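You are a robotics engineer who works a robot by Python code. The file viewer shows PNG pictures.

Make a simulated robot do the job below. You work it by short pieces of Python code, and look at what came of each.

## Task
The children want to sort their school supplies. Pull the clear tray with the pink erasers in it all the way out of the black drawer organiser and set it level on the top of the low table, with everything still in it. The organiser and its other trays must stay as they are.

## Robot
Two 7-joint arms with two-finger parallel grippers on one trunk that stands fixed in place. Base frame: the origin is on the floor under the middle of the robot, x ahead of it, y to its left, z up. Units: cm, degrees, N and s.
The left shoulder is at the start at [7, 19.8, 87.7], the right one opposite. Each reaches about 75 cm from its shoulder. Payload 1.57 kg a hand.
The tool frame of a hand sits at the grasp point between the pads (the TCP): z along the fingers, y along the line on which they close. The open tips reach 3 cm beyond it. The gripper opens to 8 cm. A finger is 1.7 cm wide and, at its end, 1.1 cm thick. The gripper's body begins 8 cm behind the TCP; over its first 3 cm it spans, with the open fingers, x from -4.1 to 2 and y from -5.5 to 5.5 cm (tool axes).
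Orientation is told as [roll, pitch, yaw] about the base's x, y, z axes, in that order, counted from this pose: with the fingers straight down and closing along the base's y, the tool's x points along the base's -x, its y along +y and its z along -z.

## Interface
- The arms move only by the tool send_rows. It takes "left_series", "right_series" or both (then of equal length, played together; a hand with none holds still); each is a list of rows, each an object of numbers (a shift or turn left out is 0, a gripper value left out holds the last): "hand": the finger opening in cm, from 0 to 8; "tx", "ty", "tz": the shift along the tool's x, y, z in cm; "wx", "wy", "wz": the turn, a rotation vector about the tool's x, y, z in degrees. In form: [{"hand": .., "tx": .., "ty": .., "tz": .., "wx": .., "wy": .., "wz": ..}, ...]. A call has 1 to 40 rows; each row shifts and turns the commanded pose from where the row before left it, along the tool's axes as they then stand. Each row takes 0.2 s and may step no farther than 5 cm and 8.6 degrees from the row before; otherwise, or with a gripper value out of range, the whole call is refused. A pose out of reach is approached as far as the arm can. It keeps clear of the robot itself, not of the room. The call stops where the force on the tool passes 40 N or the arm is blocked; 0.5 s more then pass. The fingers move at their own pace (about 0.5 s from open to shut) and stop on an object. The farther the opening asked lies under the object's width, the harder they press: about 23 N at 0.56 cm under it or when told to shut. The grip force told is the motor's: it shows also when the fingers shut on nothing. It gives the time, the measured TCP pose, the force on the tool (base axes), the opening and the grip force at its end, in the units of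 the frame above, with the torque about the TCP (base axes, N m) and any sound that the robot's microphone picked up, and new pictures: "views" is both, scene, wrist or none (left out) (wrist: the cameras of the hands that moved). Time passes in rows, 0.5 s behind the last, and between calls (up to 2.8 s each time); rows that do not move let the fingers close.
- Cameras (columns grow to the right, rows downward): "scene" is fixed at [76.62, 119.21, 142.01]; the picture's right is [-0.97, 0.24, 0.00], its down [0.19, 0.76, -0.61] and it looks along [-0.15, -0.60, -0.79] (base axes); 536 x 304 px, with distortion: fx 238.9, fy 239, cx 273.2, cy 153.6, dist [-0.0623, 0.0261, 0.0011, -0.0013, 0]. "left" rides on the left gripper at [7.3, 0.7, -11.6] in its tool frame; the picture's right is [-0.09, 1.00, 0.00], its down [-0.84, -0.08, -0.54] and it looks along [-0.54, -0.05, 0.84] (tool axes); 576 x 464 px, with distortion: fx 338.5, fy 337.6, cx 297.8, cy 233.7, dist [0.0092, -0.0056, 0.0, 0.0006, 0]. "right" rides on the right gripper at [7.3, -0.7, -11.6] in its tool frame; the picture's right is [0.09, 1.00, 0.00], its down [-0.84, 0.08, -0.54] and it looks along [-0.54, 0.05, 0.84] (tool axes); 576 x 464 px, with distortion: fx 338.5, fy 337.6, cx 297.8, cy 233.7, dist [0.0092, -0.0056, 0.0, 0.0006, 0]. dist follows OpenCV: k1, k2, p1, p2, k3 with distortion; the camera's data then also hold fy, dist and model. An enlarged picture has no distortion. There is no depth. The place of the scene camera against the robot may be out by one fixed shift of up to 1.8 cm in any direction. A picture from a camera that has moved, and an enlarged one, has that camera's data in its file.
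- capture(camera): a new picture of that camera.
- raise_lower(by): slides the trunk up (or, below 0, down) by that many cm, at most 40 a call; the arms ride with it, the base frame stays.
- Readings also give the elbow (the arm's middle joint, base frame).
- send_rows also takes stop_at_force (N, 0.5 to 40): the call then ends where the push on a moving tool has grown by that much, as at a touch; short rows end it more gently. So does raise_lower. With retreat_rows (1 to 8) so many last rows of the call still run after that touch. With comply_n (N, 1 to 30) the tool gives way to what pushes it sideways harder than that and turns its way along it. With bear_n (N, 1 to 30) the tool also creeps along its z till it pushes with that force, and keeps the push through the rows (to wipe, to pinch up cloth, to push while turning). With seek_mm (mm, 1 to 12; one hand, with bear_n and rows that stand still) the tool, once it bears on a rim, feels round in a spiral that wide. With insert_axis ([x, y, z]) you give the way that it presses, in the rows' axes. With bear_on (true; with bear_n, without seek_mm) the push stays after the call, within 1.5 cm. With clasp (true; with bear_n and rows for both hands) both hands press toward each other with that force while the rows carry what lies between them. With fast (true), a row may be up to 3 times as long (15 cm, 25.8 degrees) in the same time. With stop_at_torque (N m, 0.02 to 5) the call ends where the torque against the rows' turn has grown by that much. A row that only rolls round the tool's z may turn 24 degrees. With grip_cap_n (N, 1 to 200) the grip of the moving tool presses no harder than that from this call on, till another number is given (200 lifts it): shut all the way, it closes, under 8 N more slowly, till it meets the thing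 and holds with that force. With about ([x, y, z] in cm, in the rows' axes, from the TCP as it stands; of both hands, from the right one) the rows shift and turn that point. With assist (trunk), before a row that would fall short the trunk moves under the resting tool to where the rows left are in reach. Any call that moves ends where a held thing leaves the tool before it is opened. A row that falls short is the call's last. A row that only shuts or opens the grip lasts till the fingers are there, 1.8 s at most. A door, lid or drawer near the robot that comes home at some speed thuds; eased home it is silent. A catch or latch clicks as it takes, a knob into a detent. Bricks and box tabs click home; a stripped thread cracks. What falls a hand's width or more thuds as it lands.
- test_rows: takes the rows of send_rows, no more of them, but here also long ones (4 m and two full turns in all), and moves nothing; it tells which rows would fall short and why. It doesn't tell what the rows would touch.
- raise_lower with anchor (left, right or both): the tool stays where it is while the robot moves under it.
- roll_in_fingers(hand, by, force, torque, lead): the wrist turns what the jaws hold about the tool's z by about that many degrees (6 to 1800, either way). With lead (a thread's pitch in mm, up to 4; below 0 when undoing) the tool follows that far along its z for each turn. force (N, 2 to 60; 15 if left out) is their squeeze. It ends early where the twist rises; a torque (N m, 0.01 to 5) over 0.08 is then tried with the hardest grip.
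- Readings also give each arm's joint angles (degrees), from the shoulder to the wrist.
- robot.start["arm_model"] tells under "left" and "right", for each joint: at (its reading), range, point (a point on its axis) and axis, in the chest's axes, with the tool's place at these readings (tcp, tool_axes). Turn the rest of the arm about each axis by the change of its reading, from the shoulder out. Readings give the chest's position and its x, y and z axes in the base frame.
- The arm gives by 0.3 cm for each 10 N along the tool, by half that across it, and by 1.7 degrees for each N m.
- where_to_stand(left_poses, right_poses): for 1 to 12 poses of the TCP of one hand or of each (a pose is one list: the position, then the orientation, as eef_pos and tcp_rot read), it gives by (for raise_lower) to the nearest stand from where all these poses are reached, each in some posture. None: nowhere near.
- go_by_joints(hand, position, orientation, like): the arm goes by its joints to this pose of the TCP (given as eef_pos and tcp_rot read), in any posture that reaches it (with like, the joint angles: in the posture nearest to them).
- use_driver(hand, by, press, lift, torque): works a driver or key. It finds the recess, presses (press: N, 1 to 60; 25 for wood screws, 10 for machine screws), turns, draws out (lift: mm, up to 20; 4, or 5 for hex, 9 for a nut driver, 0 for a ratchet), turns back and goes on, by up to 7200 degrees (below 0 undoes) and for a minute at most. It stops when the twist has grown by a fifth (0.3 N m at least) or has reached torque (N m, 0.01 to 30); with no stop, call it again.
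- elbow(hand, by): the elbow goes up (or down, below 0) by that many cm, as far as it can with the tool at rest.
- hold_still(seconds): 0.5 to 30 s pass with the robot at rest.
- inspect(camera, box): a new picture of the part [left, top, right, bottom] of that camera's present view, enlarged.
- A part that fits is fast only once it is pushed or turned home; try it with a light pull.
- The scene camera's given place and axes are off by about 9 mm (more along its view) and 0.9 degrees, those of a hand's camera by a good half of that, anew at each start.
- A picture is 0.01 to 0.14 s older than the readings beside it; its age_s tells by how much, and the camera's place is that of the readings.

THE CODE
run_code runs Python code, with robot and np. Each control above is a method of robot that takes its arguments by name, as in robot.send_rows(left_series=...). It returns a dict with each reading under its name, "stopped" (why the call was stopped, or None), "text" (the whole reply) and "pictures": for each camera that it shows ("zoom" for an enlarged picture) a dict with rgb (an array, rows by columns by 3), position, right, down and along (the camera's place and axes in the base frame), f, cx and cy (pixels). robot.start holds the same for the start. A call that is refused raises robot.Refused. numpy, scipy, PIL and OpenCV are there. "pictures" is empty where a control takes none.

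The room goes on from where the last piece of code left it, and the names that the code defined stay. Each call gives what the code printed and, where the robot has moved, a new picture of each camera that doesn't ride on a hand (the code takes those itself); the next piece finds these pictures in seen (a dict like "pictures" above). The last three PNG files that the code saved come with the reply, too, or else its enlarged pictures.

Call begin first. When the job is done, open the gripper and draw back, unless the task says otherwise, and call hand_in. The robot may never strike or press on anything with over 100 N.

Request:
begin()

```text
The code runs in /workdir/runs/start0.
time: 0.0
left_eef_pos: [26.68, 41.72, 84.7]
left_tcp_rot: [0.1, 0.0, 0.1]
left_force: [0.0, -0.1, -0.1]
left_ft_torque: [0.0, -0.02, 0.02]
left_width: 7.99
left_grasp_force: 0.1
left_joint angles: [42.5, 129.2, -23.9, 120.4, 127.6, -96.2, 10.1]
left_elbow: [-1.33, 39.78, 100.15]
right_eef_pos: [38.09, 7.08, 79.24]
right_tcp_rot: [-0.1, -0.2, -0.2]
right_force: [-0.9, -0.1, 0.5]
right_ft_torque: [-0.01, 0.01, -0.05]
right_width: 7.99
right_grasp_force: 0.1
right_joint angles: [100.3, 3.4, -80.4, 69.8, -83.4, 103.8, -111.7]
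right_elbow: [31.73, -18.78, 92.8]
trunk travel left (down, up): [-45.0, 49.0]
chest position: [-1.02, -1.04, 87.83]
chest axes: [[0.9999, -0.0005, 0.0119], [0.0004, 0.9999, 0.0117], [-0.0119, -0.0117, 0.9999]]
at 0 s; pictures: scene
```

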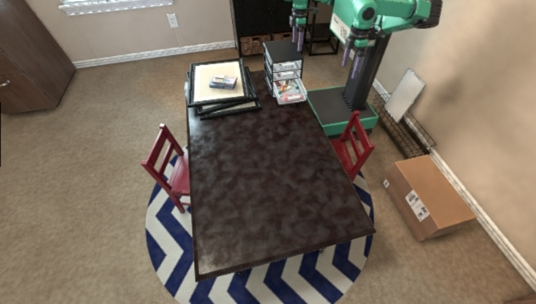

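```python
import numpy as np
from PIL import Image
print(robot.start.keys())
print(robot.start['arm_model'])
z=robot.inspect(camera='scene', box=[240,25,330,115])
def save(p,name):
    Image.fromarray(np.asarray(p['rgb']).astype(np.uint8)).save(name)
save(z['pictures']['zoom'],'z.png')
print({k:v for k,v in z['pictures']['zoom'].items() if k!='rgb'})
for c in ['left','right']:
    r=robot.capture(camera=c)
    p=r['pictures'][c]; save(p,c+'.png')
    print({k:v for k,v in p.items() if k!='rgb'})
```

```text
dict_keys(['stopped', 'text', 'time', 'left_eef_pos', 'left_tcp_rot', 'left_force', 'left_ft_torque', 'left_width', 'left_grasp_force', 'left_joint angles', 'left_elbow', 'right_eef_pos', 'right_tcp_rot', 'right_force', 'right_ft_torque', 'right_width', 'right_grasp_force', 'right_joint angles', 'right_elbow', 'trunk travel left (down, up)', 'chest position', 'chest axes', 'pictures', 'arm_model'])
{'left': {'at': [42.5, 129.18, -23.92, 120.42, 127.56, -96.24, 10.14], 'range': [[-66.0, 170.0], [-23.0, 147.0], [-147.0, 147.0], [2.0, 144.0], [-164.0, 164.0], [-115.0, 115.0], [-172.0, 172.0]], 'point': [[8.04, 14.38, -0.42], [8.04, 20.86, -0.5], [4.88, 26.71, 2.96], [-0.01, 41.08, 12.07], [9.19, 41.77, 14.5], [29.22, 44.12, 16.04], [29.08, 44.0, 10.55]], 'axis': [[0.0001, -0.9999, 0.0117], [0.7453, 0.0079, 0.6667], [0.4213, -0.7806, -0.4617], [0.1702, 0.5682, -0.8051], [-0.9815, 0.1704, -0.0872], [-0.1733, -0.9845, 0.0258], [0.0256, 0.0217, 0.9994]], 'slides': [False, False, False, False, False, False, False], 'tcp': [28.68, 43.66, -4.95], 'tool_axes': [[-0.9997, -0.0021, 0.0257], [-0.0027, 0.9998, -0.0216], [-0.0256, -0.0217, -0.9994]]}, 'right': {'at': [100.34, 3.4, -80.39, 69.83, -83.39, 103.83, -111.72], 'range': [[-66.0, 170.0], [-23.0, 147.0], [-147.0, 147.0], [2.0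, 144.0], [-164.0, 164.0], [-115.0, 115.0], [-172.0, 172.0]], 'point': [[8.05, -12.33, -0.11], [8.05, -18.81, -0.03], [15.42, -19.24, 1.23], [32.72, -17.5, 4.62], [38.6, -10.32, 6.82], [40.39, 9.39, 10.97], [40.28, 9.26, 5.48]], 'axis': [[0.0001, -0.9999, 0.0117], [0.1677, -0.0115, -0.9858], [0.9841, -0.0572, 0.1681], [-0.1751, -0.1553, 0.9722], [0.367, 0.906, 0.2108], [-0.9277, 0.3732, 0.011], [-0.021, -0.0227, -0.9995]], 'slides': [False, False, False, False, False, False, False], 'tcp': [39.95, 8.91, -10.02], 'tool_axes': [[-0.9998, 0.0035, 0.0209], [0.003, 0.9997, -0.0228], [-0.021, -0.0227, -0.9995]]}}
{'position': array([ 76.62, 119.21, 142.01]), 'right': array([-0.9698,  0.2439,  0.    ]), 'down': array([ 0.1923,  0.7648, -0.6149]), 'along': array([-0.15  , -0.5964, -0.7886]), 'f': 789.7, 'cx': 227.5, 'cy': 434.0, 'age_s': 0.046}
{'position': array([19.37, 42.51, 96.26]), 'right': array([0.0922, 0.9957, 0.0041]), 'down': array([ 0.8384, -0.0798,  0.5391]), 'along': array([ 0.5371, -0.0463, -0.8422]), 'f': 338.5, 'cx': 297.8, 'cy': 233.7, 'fy': 337.6, 'dist': array([ 0.0092, -0.0056,  0.    ,  0.0006,  0.    ]), 'model': 'radial', 'age_s': 0.032}
{'position': array([30.74,  6.47, 90.69]), 'right': array([-8.820e-02,  9.961e-01, -2.000e-04]), 'down': array([0.835 , 0.074 , 0.5453]), 'along': array([ 0.5432,  0.048 , -0.8383]), 'f': 338.5, 'cx': 297.8, 'cy': 233.7, 'fy': 337.6, 'dist': array([ 0.0092, -0.0056,  0.    ,  0.0006,  0.    ]), 'model': 'radial', 'age_s': 0.041}
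at 0 s; pictures: z.png, left.png, right.png
```

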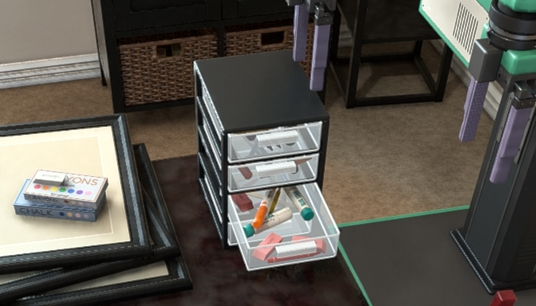

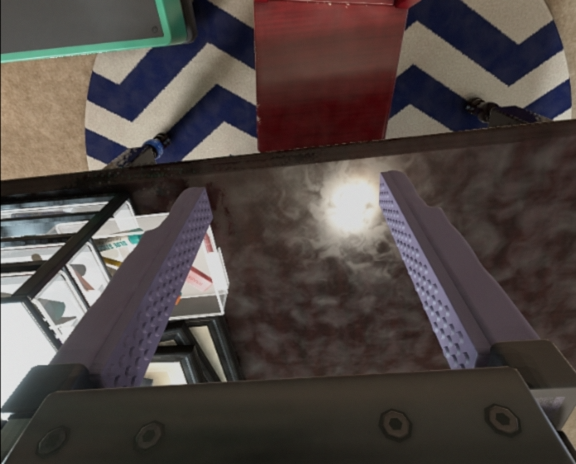

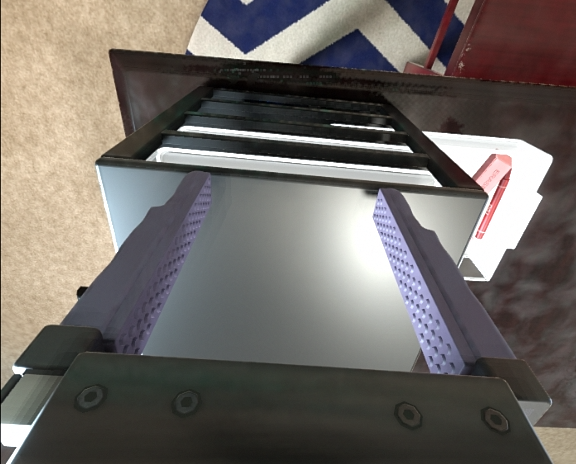

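```python
z=robot.inspect(camera='scene', box=[258,55,314,110])
p=z['pictures']['zoom']
Image.fromarray(p['rgb']).resize((p['rgb'].shape[1]*2,p['rgb'].shape[0]*2),Image.LANCZOS).save('z.png')
print(p['rgb'].shape,{k:v for k,v in p.items() if k!='rgb'})
z=robot.inspect(camera='left', box=[0,170,260,400])
p=z['pictures']['zoom'];save(p,'z2.png')
z=robot.inspect(camera='right', box=[400,100,576,300])
p=z['pictures']['zoom'];save(p,'z3.png')
```

```text
(306, 536, 3) {'position': array([ 76.62, 119.21, 142.01]), 'right': array([-0.9698,  0.2439,  0.    ]), 'down': array([ 0.1923,  0.7648, -0.6149]), 'along': array([-0.15  , -0.5964, -0.7886]), 'f': 1303.2, 'cx': 196.7, 'cy': 544.7, 'age_s': 0.046}
at 0 s; pictures: z.png, z2.png, z3.png
```

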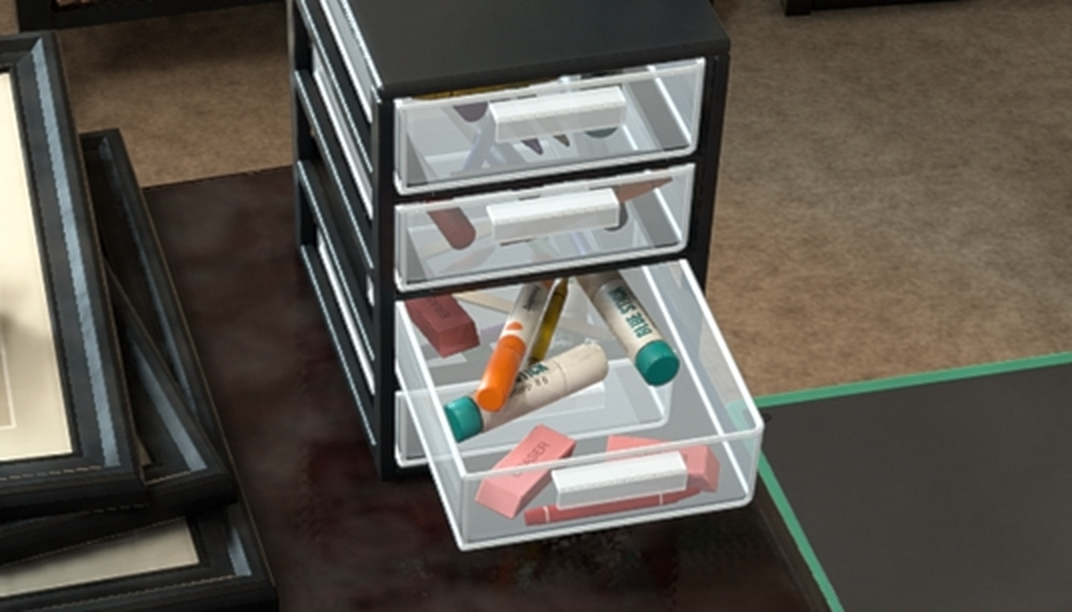

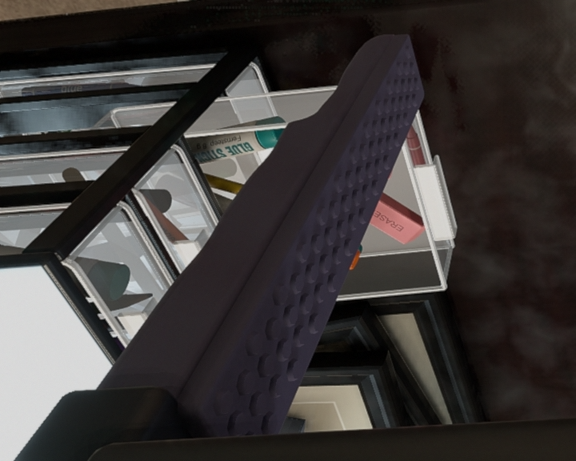

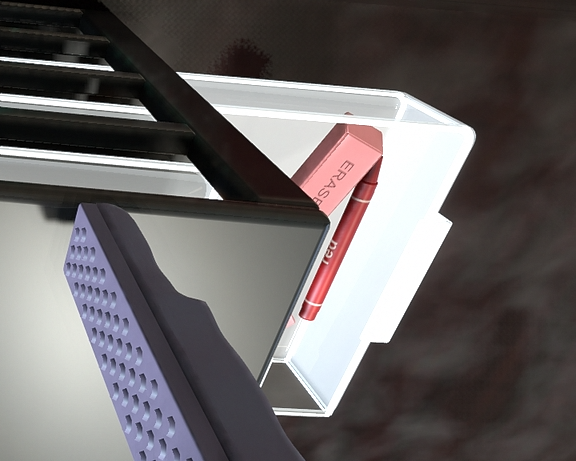

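```python
import cv2
from scipy.spatial.transform import Rotation as Rot
def ray(p,u,v):
    if 'dist' in p and p.get('dist') is not None:
        K=np.array([[p['f'],0,p['cx']],[0,p.get('fy',p['f']),p['cy']],[0,0,1.]])
        xy=cv2.undistortPoints(np.array([[[u,v]]],float),K,np.array(p['dist'],float))[0,0]
    else:
        xy=np.array([(u-p['cx'])/p['f'],(v-p['cy'])/p['f']])
    d=xy[0]*np.array(p['right'])+xy[1]*np.array(p['down'])+np.array(p['along'])
    return np.array(p['position'],float), d/np.linalg.norm(d)
def tri(*obs):
    A=np.zeros((3,3));b=np.zeros(3);rs=[]
    for p,u,v in obs:
        o,d=ray(p,u,v);M=np.eye(3)-np.outer(d,d);A+=M;b+=M@o;rs.append((o,M))
    X=np.linalg.solve(A,b)
    return X.round(2),[round(float(np.linalg.norm(M@(X-o))),2) for o,M in rs]
def onplane(p,u,v,val,ax=2):
    o,d=ray(p,u,v);t=(val-o[ax])/d[ax];return (o+t*d).round(2)
def proj(p,X):
    X=np.asarray(X,float)-np.array(p['position'])
    c=np.array([X@np.array(p['right']),X@np.array(p['down']),X@np.array(p['along'])])
    if p.get('dist') is not None:
        K=np.array([[p['f'],0,p['cx']],[0,p.get('fy',p['f']),p['cy']],[0,0,1.]])
        return cv2.projectPoints(c[None],np.zeros(3),np.zeros(3),K,np.array(p['dist'],float))[0][0,0]
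    return np.array([p['f']*c[0]/c[2]+p['cx'],p['f']*c[1]/c[2]+p['cy']])
S0=robot.inspect(camera='scene', box=[258,55,314,110])['pictures']['zoom']
L0=robot.inspect(camera='left', box=[0,170,260,400])['pictures']['zoom']
R0=robot.inspect(camera='right', box=[400,100,576,300])['pictures']['zoom']
Lf=robot.capture(camera='left')['pictures']['left']
Rf=robot.capture(camera='right')['pictures']['right']
Sf=robot.capture(camera='scene')['pictures']['scene']
print('tray front top near', tri((S0,762/2,428/2),(R0,476,130)))
print('tray front top far', tri((S0,462/2,478/2),(R0,330,416),(L0,446,292)))
print('org top front near', tri((S0,728/2,40/2),(R0,330,216),(L0,52,255)))
print('tray front bottom near', tri((S0,752/2,503/2),(R0,402,92)))
print('table corner', tri((Sf,297,62),(Rf,110,50)))
```

```text
tray front top near (array([37.13, 27.33, 65.48]), [1.22, 1.22])
tray front top far (array([51.14, 28.55, 64.99]), [1.07, 1.1, 1.41])
org top front near (array([36.33, 16.93, 76.67]), [2.06, 1.2, 2.02])
tray front bottom near (array([37.17, 27.31, 61.1 ]), [1.28, 1.28])
table corner (array([32.39, -4.77, 64.64]), [1.85, 1.85])
at 0 s; pictures: 008_zoom.png, 009_zoom.png, 010_zoom.png
```

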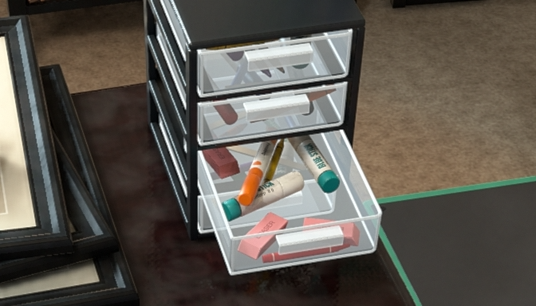

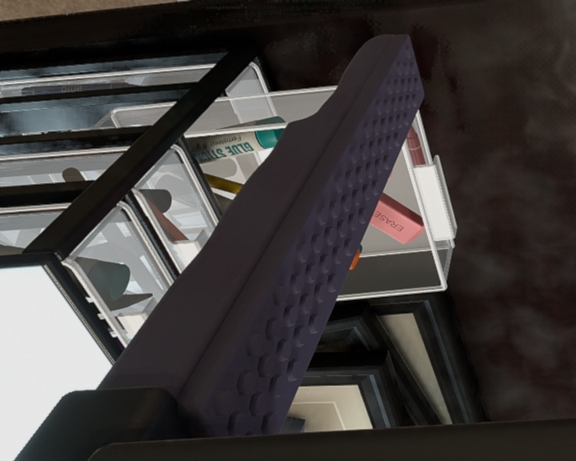

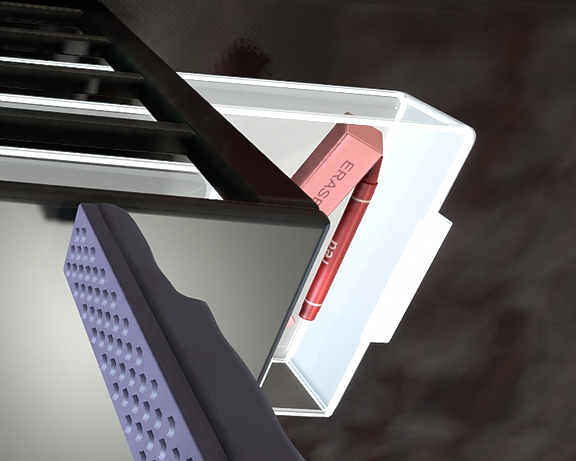

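```python
R0m=np.diag([-1.,1,-1])
def rpy2R(rpy): return Rot.from_euler('xyz',rpy,degrees=True).as_matrix()@R0m
def R2rpy(R): return Rot.from_matrix(R@R0m).as_euler('xyz',degrees=True)
state=dict(robot.start)
def upd(r):
    for k,v in r.items():
        if k not in('pictures','text'): state[k]=v
    return r
def pose(h): return np.array(state[h+'_eef_pos'],float), rpy2R(state[h+'_tcp_rot'])
def rows_to(h,pos,R=None,step=3.0,astep=6.0,hand=None,start=None,n=None):
    p0,Ra=pose(h) if start is None else start
    pos=np.array(pos,float)
    if R is None: R=Ra
    rv=Rot.from_matrix(Ra.T@R).as_rotvec()
    if n is None: n=max(1,int(np.ceil(np.linalg.norm(pos-p0)/step)),int(np.ceil(np.degrees(np.linalg.norm(rv))/astep)))
    rows=[];Rc=Ra
    for i in range(n):
        t=Rc.T@((pos-p0)/n); w=np.degrees(rv/n)
        row=dict(tx=float(t[0]),ty=float(t[1]),tz=float(t[2]),wx=float(w[0]),wy=float(w[1]),wz=float(w[2]))
        if hand is not None: row['hand']=float(hand)
        rows.append(row); Rc=Rc@Rot.from_rotvec(rv/n).as_matrix()
    return rows
def show(h):
    print(h,'pos',state[h+'_eef_pos'],'rot',state[h+'_tcp_rot'],'F',state[h+'_force'],'T',state[h+'_ft_torque'],'w',state[h+'_width'],'g',state[h+'_grasp_force'],'J',state[h+'_joint angles'],'elb',state[h+'_elbow'],'stop',state['stopped'])
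def move(h,pos,R=None,step=3.0,astep=6.0,hand=None,**kw):
    rows=rows_to(h,pos,R,step,astep,hand)
    r=upd(robot.send_rows(**{h+'_series':rows},**kw)); show(h)
    if 'sound' in r['text'].lower() : print(r['text'])
    return r
def test(h,pos,R=None,**kw):
    rows=rows_to(h,pos,R,**kw)
    r=robot.test_rows(**{h+'_series':rows}); print(r['text']); return r
def cap(c,name=None):
    p=robot.capture(camera=c)['pictures'][c]
    if name: save(p,name)
    return p
def zoom(c,box,name=None):
    p=robot.inspect(camera=c,box=box)['pictures']['zoom']
    if name: save(p,name)
    return p
p,R=pose('right')
r=move('right',p+[0,0,12]); print(r['text'])
test('left',[42,42,84],rpy2R([0,0,90]))
test('left',[42,42,84],rpy2R([0,0,-90]))
```

```text
right pos [38.39, 7.32, 90.74] rot [0.0, -0.2, -0.3] F [0.6, -1.1, -1.2] T [0.0, 0.04, 0.0] w 7.99 g 0.0 J [122.2, -3.0, -90.3, 50.4, -63.0, 109.1, -122.0] elb [28.3, -16.29, 100.85] stop None
time: 1.9
left_eef_pos: [26.68, 41.75, 84.7]
left_tcp_rot: [0.2, 0.0, 0.2]
left_force: [-0.5, 0.2, 0.1]
left_ft_torque: [0.01, -0.02, -0.05]
left_width: 7.99
left_grasp_force: 0.1
left_joint angles: [42.6, 129.2, -24.1, 120.5, 127.4, -96.1, 10.1]
left_elbow: [-1.34, 39.83, 100.29]
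right_eef_pos: [38.39, 7.32, 90.74]
right_tcp_rot: [0.0, -0.2, -0.3]
right_force: [0.6, -1.1, -1.2]
right_ft_torque: [0.0, 0.04, 0.0]
right_width: 7.99
right_grasp_force: 0.0
right_joint angles: [122.2, -3.0, -90.3, 50.4, -63.0, 109.1, -122.0]
right_elbow: [28.3, -16.29, 100.85]
right joints allow a turn about the tool's z of: [310.0, -50.0]
trunk travel left (down, up): [-45.0, 49.0]
chest position: [-1.01, -1.02, 87.79]
chest axes: [[0.9999, -0.0002, 0.0119], [0.0, 0.9999, 0.0115], [-0.0119, -0.0115, 0.9999]]
every row is in reach
every row is in reach
at 2 s; pictures: scene
```

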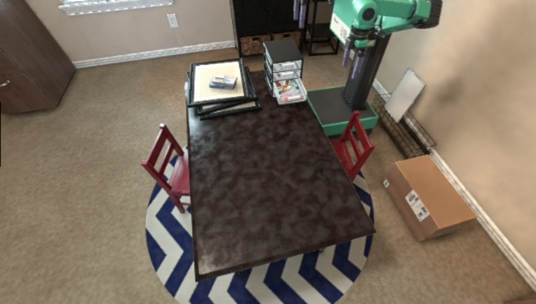

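```python
r=move('left',[43,36,84],rpy2R([0,0,-90]))
A=cap('left','a.png')
Rr=cap('right','r.png')
```

```text
left pos [43.29, 36.04, 83.64] rot [-0.4, 0.1, -89.9] F [-0.2, 0.2, 0.5] T [0.01, -0.01, 0.0] w 7.99 g 0.0 J [-21.9, 125.1, 30.9, 93.3, 123.4, -93.0, -69.8] elb [15.01, 39.41, 100.93] stop None
at 6 s; pictures: scene, a.png, r.png
```

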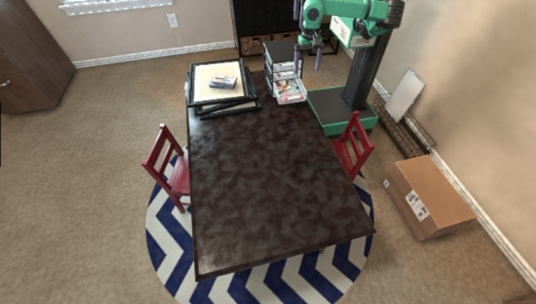

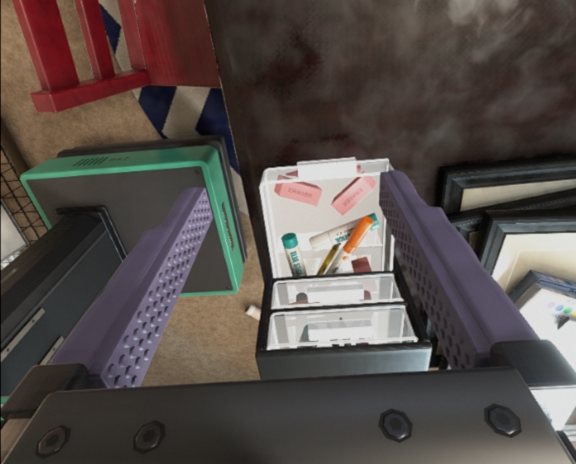

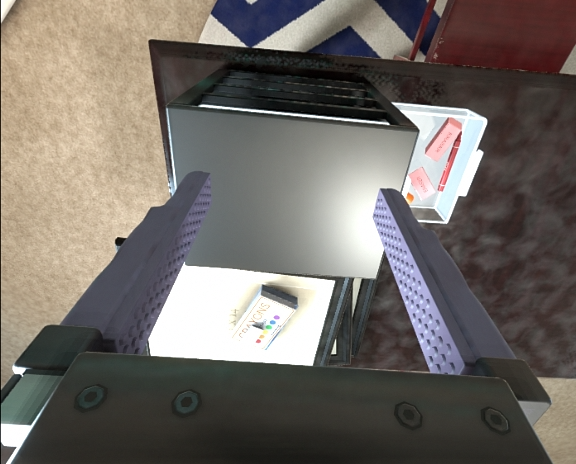

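```python
A1=zoom('left',[230,140,450,380],'a1.png')
R1=zoom('right',[370,80,510,240],'r1.png')
A2=zoom('left',[220,285,290,340],'a2.png')
print(A1['rgb'].shape)
```

```text
(461, 576, 3)
at 6 s; pictures: a1.png, r1.png, a2.png
```

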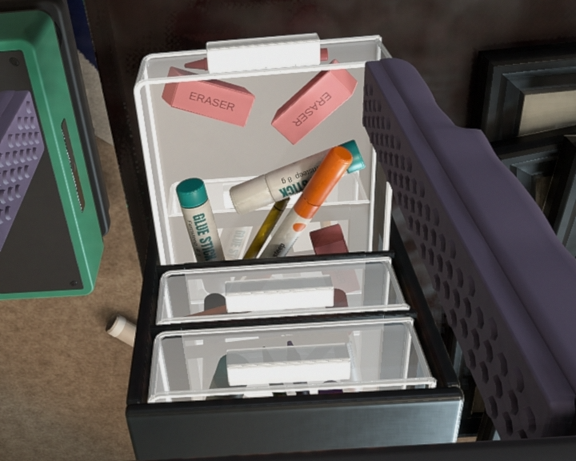

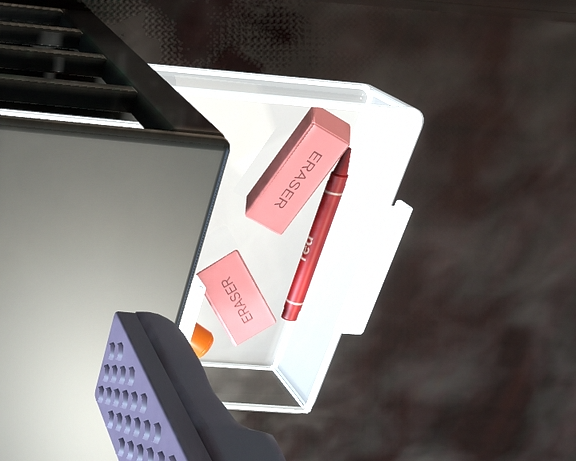

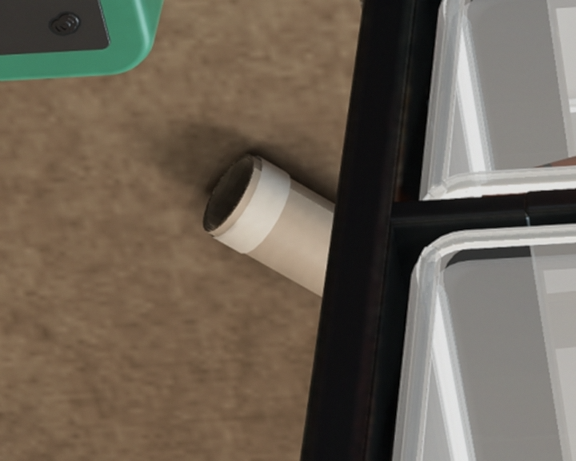

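```python
print('tray front top near', tri((A1,138,82),(R1,423,117),(R0,476,130)))
print('tray front top far', tri((R1,309,412),(R0,330,416),(L0,446,292)))
print('tray front bottom near', tri((A1,146,56),(R1,365,86),(R0,402,92)))
print('org top front near', tri((A1,129,407),(R1,229,143),(R0,330,216),(L0,52,255)))
print('org top back near', tri((Rr,168,105),(Rf,97,162)))
print('table corner', tri((Rr,150,40),(Rf,109,49)))
r=move('left',[46,47,80],rpy2R([0,0,-90]))
B=cap('left','b.png')
B1=zoom('left',[180,210,400,400],'b1.png')
```

```text
tray front top near (array([38.99, 29.17, 62.74]), [0.36, 0.27, 0.12])
tray front top far (array([53.11, 29.16, 62.76]), [0.05, 0.05, 0.1])
tray front bottom near (array([38.96, 28.81, 58.18]), [0.35, 0.23, 0.13])
org top front near (array([37.74, 17.25, 74.48]), [0.19, 0.21, 0.1, 0.15])
org top back near (array([37.75, -2.88, 74.71]), [0.0, 0.0])
table corner (array([ 35.36, -11.78,  52.76]), [0.05, 0.05])
left pos [45.77, 46.99, 80.38] rot [0.2, 0.0, -89.9] F [-0.5, -0.2, 1.0] T [0.01, -0.03, -0.01] w 7.99 g 0.1 J [-38.5, 125.9, 32.5, 66.8, 120.3, -91.1, -91.6] elb [18.7, 39.07, 98.63] stop None
at 8 s; pictures: scene, b.png, b1.png
```

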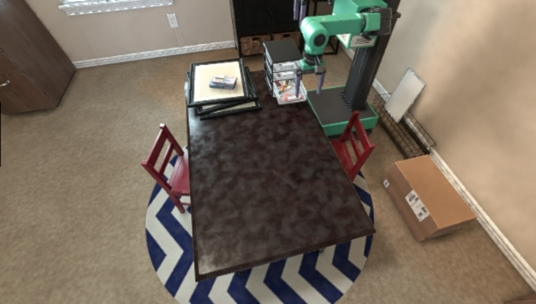

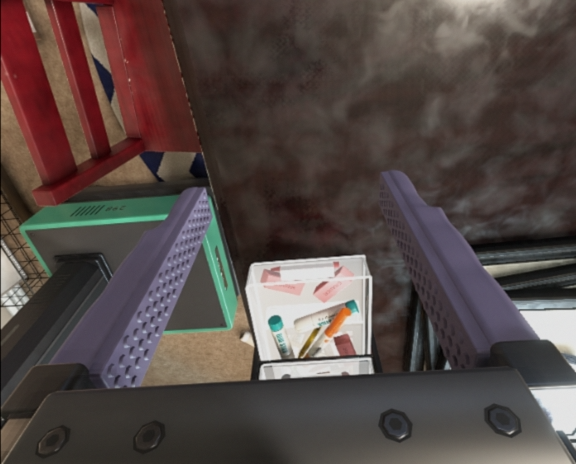

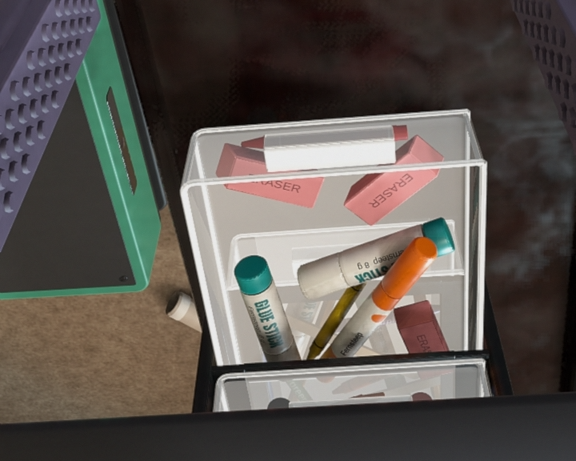

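```python
print('front top near', tri((A1,138,82),(B1,184,186),(R1,423,117)))
print('front top far', tri((B1,486,161),(R1,309,412),(L0,446,292)))
print('front bot far', tri((B1,469,111),(A1,381,38)))
print('handle a', tri((A1,207,41),(B1,264,135)),tri((A1,320,34),(B1,394,125)))
print('handle b', tri((A1,208,72),(B1,265,170)),tri((A1,320,65),(B1,395,163)))
test('right',[27,8,90],rpy2R([0,-20,0]))
test('right',[29,8,70],rpy2R([0,-25,0]))
print(robot.where_to_stand(right_poses=[[29,8,70,0,-25,0]])['text'])
```

```text
front top near (array([38.87, 29.19, 62.96]), [0.27, 0.15, 0.37])
front top far (array([52.96, 29.16, 62.87]), [0.15, 0.1, 0.14])
front bot far (array([52.67, 29.03, 58.71]), [0.07, 0.07])
handle a (array([42.61, 30.93, 61.86]), [0.06, 0.06]) (array([48.7 , 30.65, 61.49]), [0.05, 0.05])
handle b (array([42.53, 29.48, 62.65]), [0.05, 0.05]) (array([48.57, 29.37, 62.69]), [0.07, 0.07])
every row is in reach
every row is in reach
by: 0.0
at 8 s; pictures: scene
```

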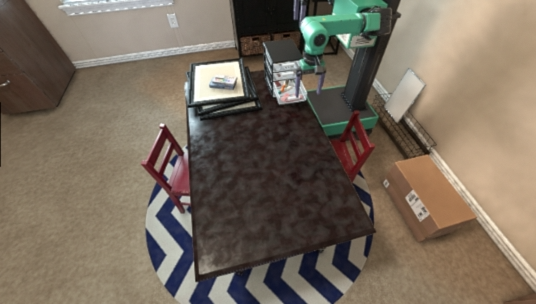

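```python
r=move('right',[28,6,86],rpy2R([0,-20,0]))
r=move('right',[28,6,70],rpy2R([0,-28,0]))
C=cap('right','c.png')
```

```text
right pos [27.88, 5.9, 86.34] rot [0.1, -19.7, -0.1] F [-0.1, 0.1, -0.6] T [0.01, 0.06, 0.01] w 7.99 g 0.2 J [129.5, 9.5, -85.9, 98.5, -68.9, 94.6, -89.6] elb [25.87, -21.2, 103.92] stop None
right pos [27.81, 5.85, 69.93] rot [-0.1, -28.1, 0.0] F [-0.1, 1.3, -0.3] T [-0.01, 0.03, -0.01] w 7.99 g 0.0 J [121.8, 0.2, -102.7, 114.9, -91.1, 77.2, -66.1] elb [28.49, -17.26, 100.45] stop None
at 12 s; pictures: scene, c.png
```

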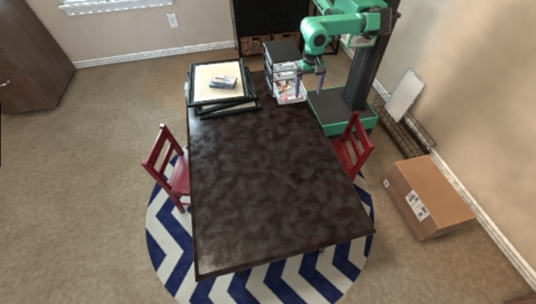

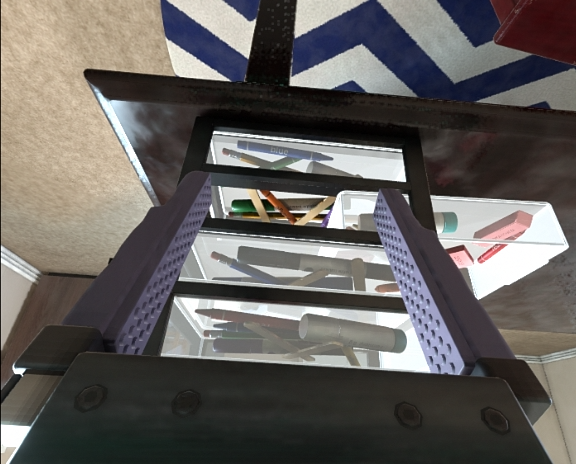

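```python
C1=zoom('right',[310,160,450,270],'c1.png')
C2=zoom('right',[460,180,576,310],'c2.png')
C3=zoom('right',[170,90,450,370],'c3.png')
```

```text
at 12 s; pictures: c1.png, c2.png, c3.png
```

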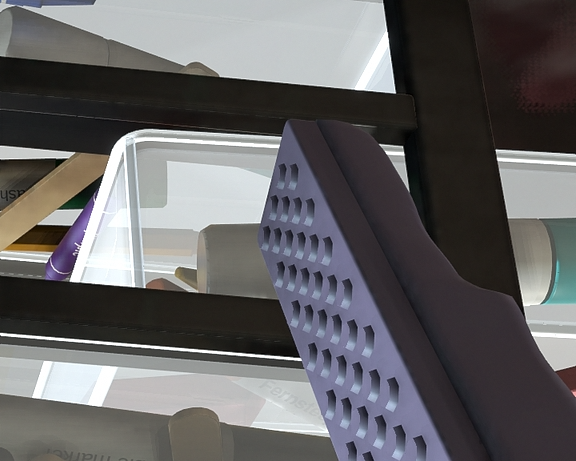

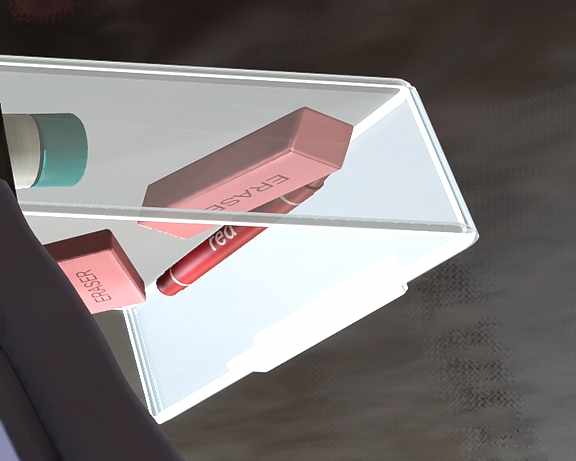

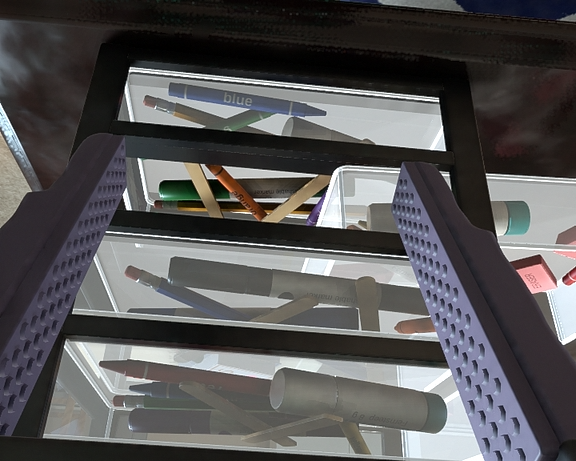

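```python
print('rear bottom',onplane(C1,128,130,39.1,0),'front bottom',onplane(C2,408,82,39.1,0),'front top',onplane(C2,478,236,39.0,0))
print('tri front top',tri((C2,478,236),(B1,184,186),(R1,423,117),(A1,138,82)))
print('tri front bot',tri((C2,408,82),(B1,193,132),(R1,365,86),(A1,146,56)))
t=test('right',[29,11,61],rpy2R([0,-45,0]))
if 'every row is in reach' in t['text']:
    move('right',[29,11,61],rpy2R([0,-45,0]))
    D=cap('right','d.png')
    D1=zoom('right',[200,180,400,340],'d1.png')
```

```text
rear bottom [39.1   9.87 59.3 ] front bottom [39.1  28.28 58.71] front top [39.   28.46 63.04]
tri front top (array([38.96, 29.05, 62.89]), [0.44, 0.26, 0.25, 0.42])
tri front bot (array([38.91, 28.71, 58.46]), [0.46, 0.33, 0.25, 0.4])
right hand would fall short: row 2, 3, 4 (row 2: the arm would meet the robot's body; short by 0.3 cm and 1.0 degrees; the last pose is in reach with the trunk moved by 5.0 cm; with assist the robot looks for a place from which the rows are in reach)
at 12 s; pictures: scene
```

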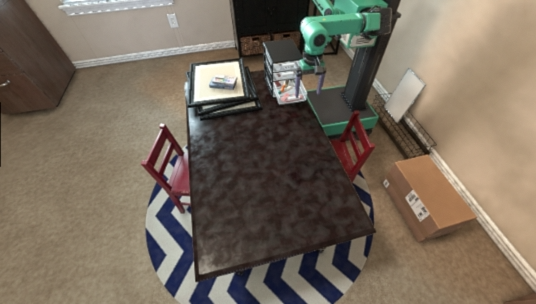

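```python
for P,pt in [([31,11,61],-32),([31,11,62],-28),([31,11,64],-30)]:
    t=test('right',P,rpy2R([0,pt,0]))
    if 'every row is in reach' in t['text']:
        move('right',P,rpy2R([0,pt,0]))
        D=cap('right','d.png')
        D1=zoom('right',[200,200,400,360],'d1.png')
        break
```

```text
every row is in reach
right pos [31.14, 11.23, 61.02] rot [-0.3, -32.0, 0.3] F [0.0, -0.1, -0.8] T [0.02, 0.02, -0.03] w 7.99 g 0.1 J [110.3, -17.1, -114.0, 97.0, -103.5, 71.8, -62.1] elb [28.99, -10.17, 94.53] stop None
at 13 s; pictures: scene, d.png, d1.png
```

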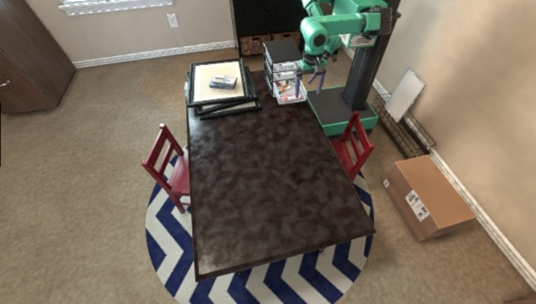

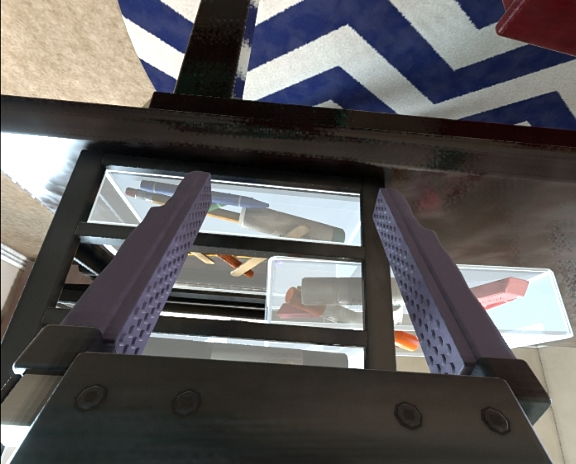

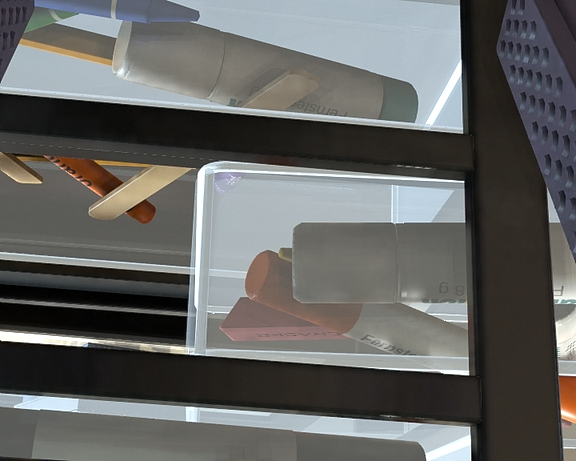

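```python
print('rear bottom',onplane(D1,200,162,39.1,0), tri((D1,201,163),(C1,128,130)))
print('front bottom',onplane(D,552,269,39.1,0),'front top',onplane(D,571,345,39.0,0))
print('org base front', tri((D,385,168),(C,419,128)), 'back',tri((D,84,149),(C,197,115)))
t=test('right',[31,27,61],rpy2R([0,-32,0]))
if 'every row is in reach' in t['text']:
    move('right',[31,27,61],rpy2R([0,-32,0]))
    E=cap('right','e.png')
    E1=zoom('right',[250,250,390,370],'e1.png')
```

```text
rear bottom [39.1   9.88 59.32] (array([39.07,  9.88, 59.34]), [0.02, 0.02])
front bottom [39.1  28.66 58.64] front top [39.   28.41 63.53]
org base front (array([37.61, 17.04, 52.68]), [0.2, 0.2]) back (array([38.37, -3.2 , 52.9 ]), [0.07, 0.07])
right hand would fall short: row 4, 5, 6 (row 4: the arm would meet the robot's body; short by 2.7 cm and 0.0 degrees; no clear posture reaches the last pose from here; it does with the tool turned by [18.0, 21.0, 11.0] degrees about the base axes; with assist the robot looks for a place from which the rows are in reach)
at 13 s; pictures: scene
```

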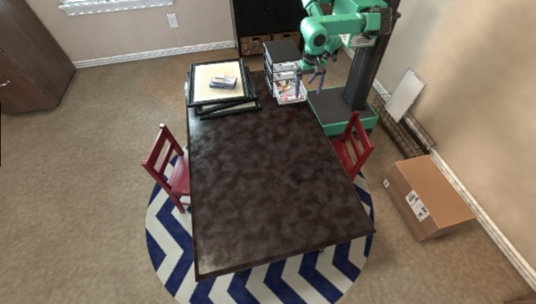

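```python
Rl=rpy2R([0,-22,0])
t=test('left',[33,32,78],Rl)
if 'every row is in reach' in t['text']:
    move('left',[33,32,78],Rl)
    t=test('left',[33,31,66],Rl)
    if 'every row is in reach' in t['text']:
        move('left',[33,31,66],Rl)
    E=cap('left','e.png')
    c=proj(E,[45.7,30,61.5]);print(c)
    E1=zoom('left',[int(c[0]-70),int(c[1]-60),int(c[0]+70),int(c[1]+60)],'e1.png')
```

```text
left hand would fall short: row 15, 16 (row 15: joint 2, 4 at its end (1 is at the shoulder); short by 0.5 cm and 2.0 degrees; another posture of the arm reaches the last pose; with assist the robot looks for a place from which the rows are in reach)
at 13 s; pictures: scene
```

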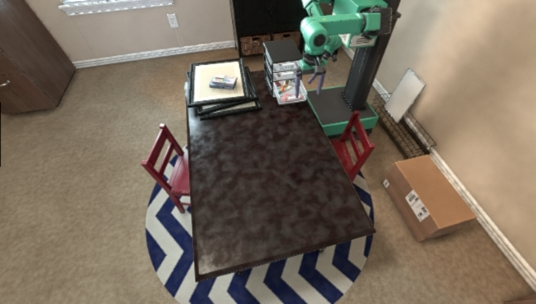

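```python
for P,rp in [([36,33,72],[0,-10,0]),([36,33,70],[0,0,0]),([38,35,70],[0,-15,0]),([40,38,70],[0,-15,-20]),([45.7,30,68],[0,0,0]),([45.7,30,62],[0,0,0]),([45.7,30,62],[0,0,-180+1e-3])]:
    print(P,rp);t=test('left',P,rpy2R(rp))
```

```text
[36, 33, 72] [0, -10, 0]
every row is in reach
[36, 33, 70] [0, 0, 0]
every row is in reach
[38, 35, 70] [0, -15, 0]
every row is in reach
[40, 38, 70] [0, -15, -20]
every row is in reach
[45.7, 30, 68] [0, 0, 0]
every row is in reach
[45.7, 30, 62] [0, 0, 0]
every row is in reach
[45.7, 30, 62] [0, 0, -179.999]
every row is in reach
at 13 s; pictures: scene
```

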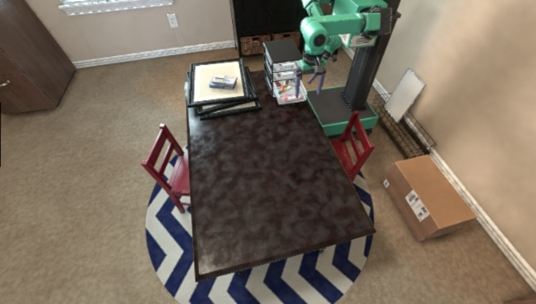

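```python
Rl=rpy2R([0,-12,0])
move('left',[40,38,76],rpy2R([0,-5,0]))
t=test('left',[37,31,69],Rl)
if 'every row is in reach' in t['text']:
    move('left',[37,31,69],Rl)
E=cap('left','e.png')
c=proj(E,[45.7,30,61.5]);print(c)
E1=zoom('left',[int(c[0]-80),int(c[1]-70),int(c[0]+80),int(c[1]+70)],'e1.png')
```

```text
left pos [39.63, 38.13, 75.95] rot [-0.4, -5.0, 0.0] F [-0.5, -0.6, -0.5] T [-0.02, 0.0, 0.0] w 7.99 g 0.1 J [0.7, 118.2, 0.3, 113.7, 115.9, -75.6, 21.3] elb [9.32, 41.85, 99.49] stop None
every row is in reach
left pos [36.86, 30.92, 69.16] rot [0.2, -11.9, -0.3] F [-0.7, 0.4, 0.5] T [-0.03, 0.0, -0.01] w 7.99 g 0.0 J [7.9, 120.5, -16.1, 138.9, 98.3, -54.4, 42.6] elb [7.9, 41.87, 100.29] stop None
[293.73997082 242.92922578]
at 18 s; pictures: scene, e.png, e1.png
```

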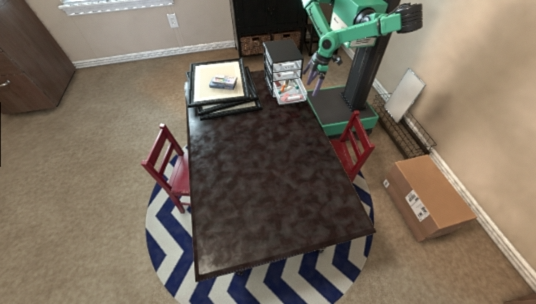

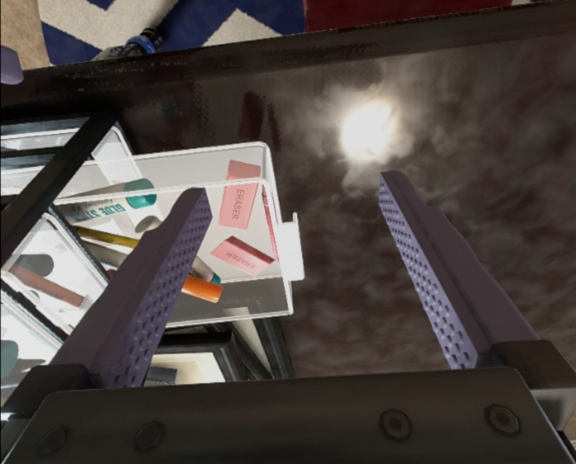

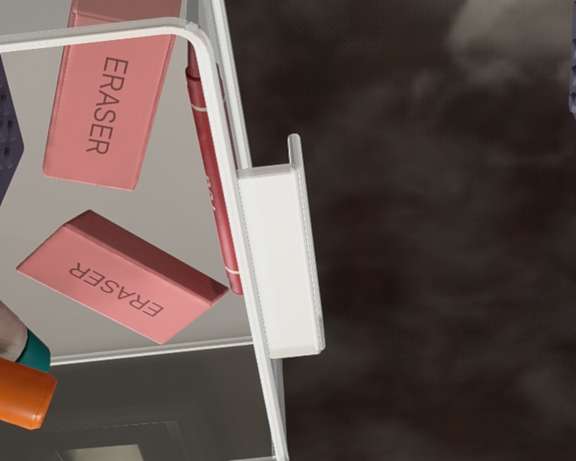

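```python
print('handle top inner near',tri((E1,240,170),(A1,208,72),(B1,265,170)))
print('handle top inner far',tri((E1,271,359),(A1,320,65),(B1,395,163)))
print('lip bottom near',tri((E1,299,135),(A1,207,41),(B1,264,135)))
print('top outer near',onplane(E1,302,165,42.6,0),'top outer far',onplane(E1,325,352,48.6,0))
print('rim', onplane(E1,215,45,62.95),onplane(E1,246,240,62.95),onplane(E1,236,240,62.95),onplane(E1,286,455,62.95))
print('eraser1 corners', tri((E1,134,189),(A1,246,126)), tri((E1,44,174),(A1,246,126)), tri((E1,134,189),(A1,256,98)))
print('eraser2 corners', tri((E1,17,269),(A1,289,144)), tri((E1,163,344),(A1,356,80)))
print('crayon end', tri((E1,236,290),(B1,404,133)))
```

```text
handle top inner near (array([42.54, 29.38, 62.59]), [0.11, 0.1, 0.03])
handle top inner far (array([48.58, 29.32, 62.72]), [0.12, 0.12, 0.06])
lip bottom near (array([42.61, 30.65, 61.55]), [0.19, 0.18, 0.02])
top outer near [42.6  30.54 62.61] top outer far [48.6  30.52 62.71]
rim [39.22 29.3  62.95] [44.29 29.19 62.95] [44.26 28.98 62.95] [52.53 29.17 62.95]
eraser1 corners (array([44.19, 26.19, 61.66]), [0.63, 0.63]) (array([44.38, 24.56, 60.18]), [0.12, 0.12]) (array([45.08, 26.47, 60.22]), [0.07, 0.07])
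eraser2 corners (array([46.93, 23.34, 60.69]), [0.15, 0.15]) (array([51.14, 26.42, 59.78]), [0.52, 0.52])
crayon end (array([49.46, 28.34, 59.58]), [0.22, 0.22])
at 18 s; pictures: none, as the robot has not moved
```

```python
print('table edge', [onplane(A,u,v,52.7) for u,v in [(205,2),(222,95),(240,190)]],[onplane(B,u,v,52.7) for u,v in [(166,10),(203,150)]],[onplane(Rr,u,v,52.7) for u,v in [(150,40),(400,60),(570,74)]])
print('frames', onplane(A,441,168,54),onplane(B,416,277,54),onplane(B,470,245,54),onplane(A,570,153,54))
move('left',[45.7,29.8,69],rpy2R([0,0,0]),hand=3.6)
move('right',[31,16,61],rpy2R([0,-32,0]))
F=cap('left','f.png')
G=cap('right','g.png')
```

```text
table edge [array([34.15, 45.57, 52.7 ]), array([33.99, 36.48, 52.7 ]), array([33.86, 24.07, 52.7 ])] [array([34.23, 55.98, 52.7 ]), array([34.41, 42.02, 52.7 ])] [array([ 35.41, -11.79,  52.7 ]), array([34.84, 20.46, 52.7 ]), array([34.51, 43.45, 52.7 ])]
frames [60.45 25.48 54.  ] [61.12 20.82 54.  ] [67.91 25.9  54.  ] [76.08 26.08 54.  ]
left pos [46.02, 29.83, 68.85] rot [-0.1, -0.3, 0.0] F [1.0, 0.1, -0.5] T [0.03, 0.02, -0.02] w 3.65 g 0.0 J [-40.3, 131.1, 28.2, 103.8, 118.0, -65.9, 31.5] elb [19.99, 38.06, 99.41] stop None
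right pos [31.01, 15.83, 60.94] rot [0.0, -32.1, -0.1] F [-0.1, 0.0, -0.3] T [0.01, 0.0, -0.01] w 7.99 g 0.1 J [100.3, -22.9, -109.1, 84.5, -108.5, 78.7, -67.8] elb [28.87, -7.63, 90.74] stop None
at 20 s; pictures: scene, f.png, g.png
```

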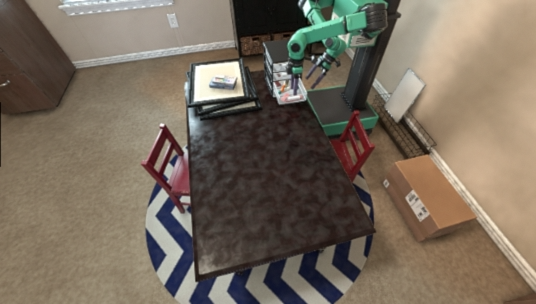

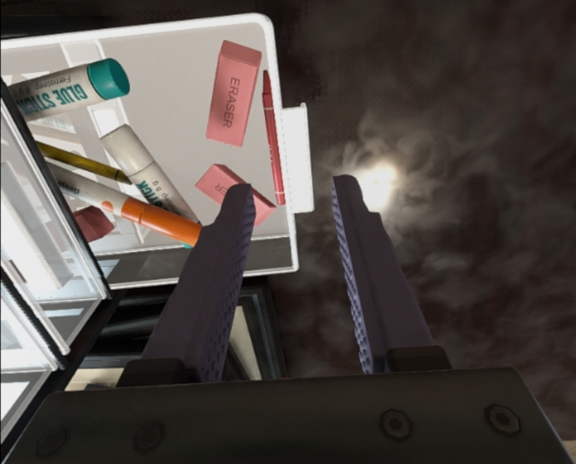

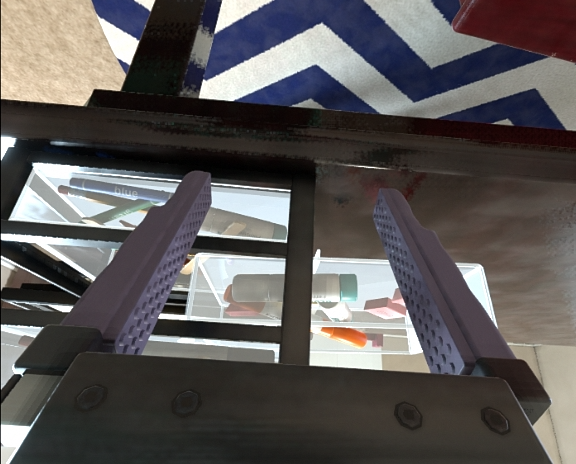

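```python
F1=zoom('left',[200,80,380,240],'f1.png')
p,R=pose('left');w=state['left_width']
for s in (-1,1):
    for dx in (0.85,-0.85):
        X=p+R@np.array([dx,s*w/2,3.0]);print(s,dx,X.round(2),proj(F,X).round(1),proj(F1,X).round(1))
for X in ([42.55,29.35,62.62],[48.58,29.32,62.7],[42.6,30.65,61.55],[48.6,30.52,62.7]):
    print(X,proj(F1,X).round(1))
G1=zoom('right',[170,220,370,350],'g1.png')
r=upd(robot.hold_still(seconds=3));show('left')
```

```text
-1 0.85 [45.17 28.04 65.84] [258.2 183.8] [196.6 298.4]
-1 -0.85 [46.87 28.04 65.86] [263.6 215.5] [212.  389.9]
1 0.85 [45.17 31.68 65.84] [337.1 177.1] [423.3 279.2]
1 -0.85 [46.87 31.68 65.86] [338.1 209.5] [426.3 372.8]
[42.55, 29.35, 62.62] [266.4  75.9]
[48.58, 29.32, 62.7] [298.8 380.1]
[42.6, 30.65, 61.55] [339.8  58.5]
[48.6, 30.52, 62.7] [356.8 376.3]
left pos [46.0, 29.86, 68.85] rot [0.0, -0.4, 0.0] F [0.8, 0.0, -0.6] T [0.01, 0.01, 0.01] w 3.65 g 0.1 J [-40.6, 131.1, 28.0, 104.0, 117.7, -65.4, 31.7] elb [20.16, 37.71, 99.51] stop None
at 23 s; pictures: scene, f1.png, g1.png
```

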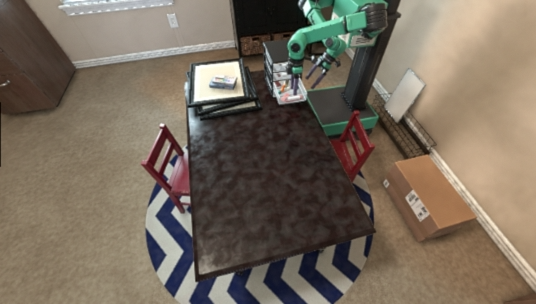

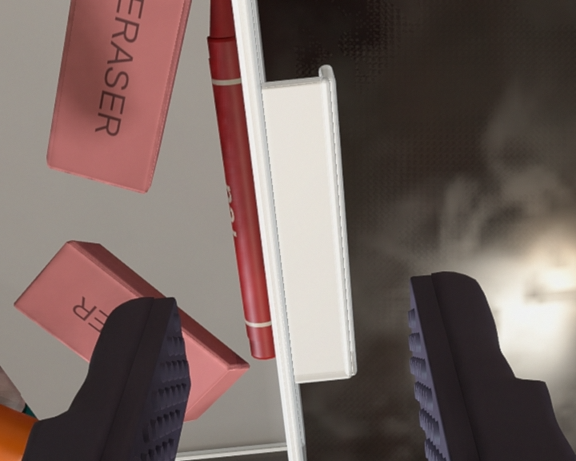

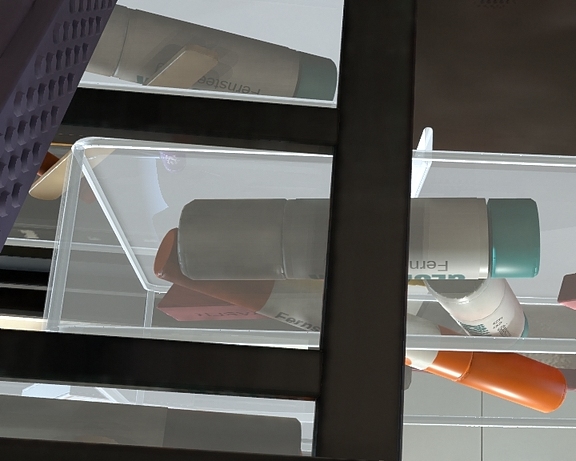

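```python
move('left',[45.75,29.95,65.6],rpy2R([0,0,0]),step=1.0,stop_at_force=4)
F2=zoom('left',[200,110,380,270],'f1.png')
if state['stopped'] is None:
    move('left',[45.75,29.95,63.7],rpy2R([0,0,0]),step=0.5,stop_at_force=3)
F3=zoom('left',[200,130,380,290],'f2.png')
G=cap('right','g.png')
```

```text
left pos [45.73, 29.99, 65.46] rot [0.2, 0.3, 0.0] F [-0.5, 1.0, -0.5] T [-0.04, 0.05, 0.01] w 3.65 g 0.0 J [-44.7, 131.2, 26.8, 104.5, 115.2, -61.0, 32.7] elb [21.03, 37.58, 98.38] stop None
left pos [45.76, 29.98, 63.68] rot [-0.2, 0.2, 0.1] F [0.1, 0.9, 0.3] T [0.02, 0.01, 0.0] w 3.65 g 0.0 J [-47.4, 131.4, 26.7, 104.0, 114.3, -58.5, 32.9] elb [21.72, 37.58, 98.1] stop None
at 26 s; pictures: scene, f1.png, f2.png, g.png
```

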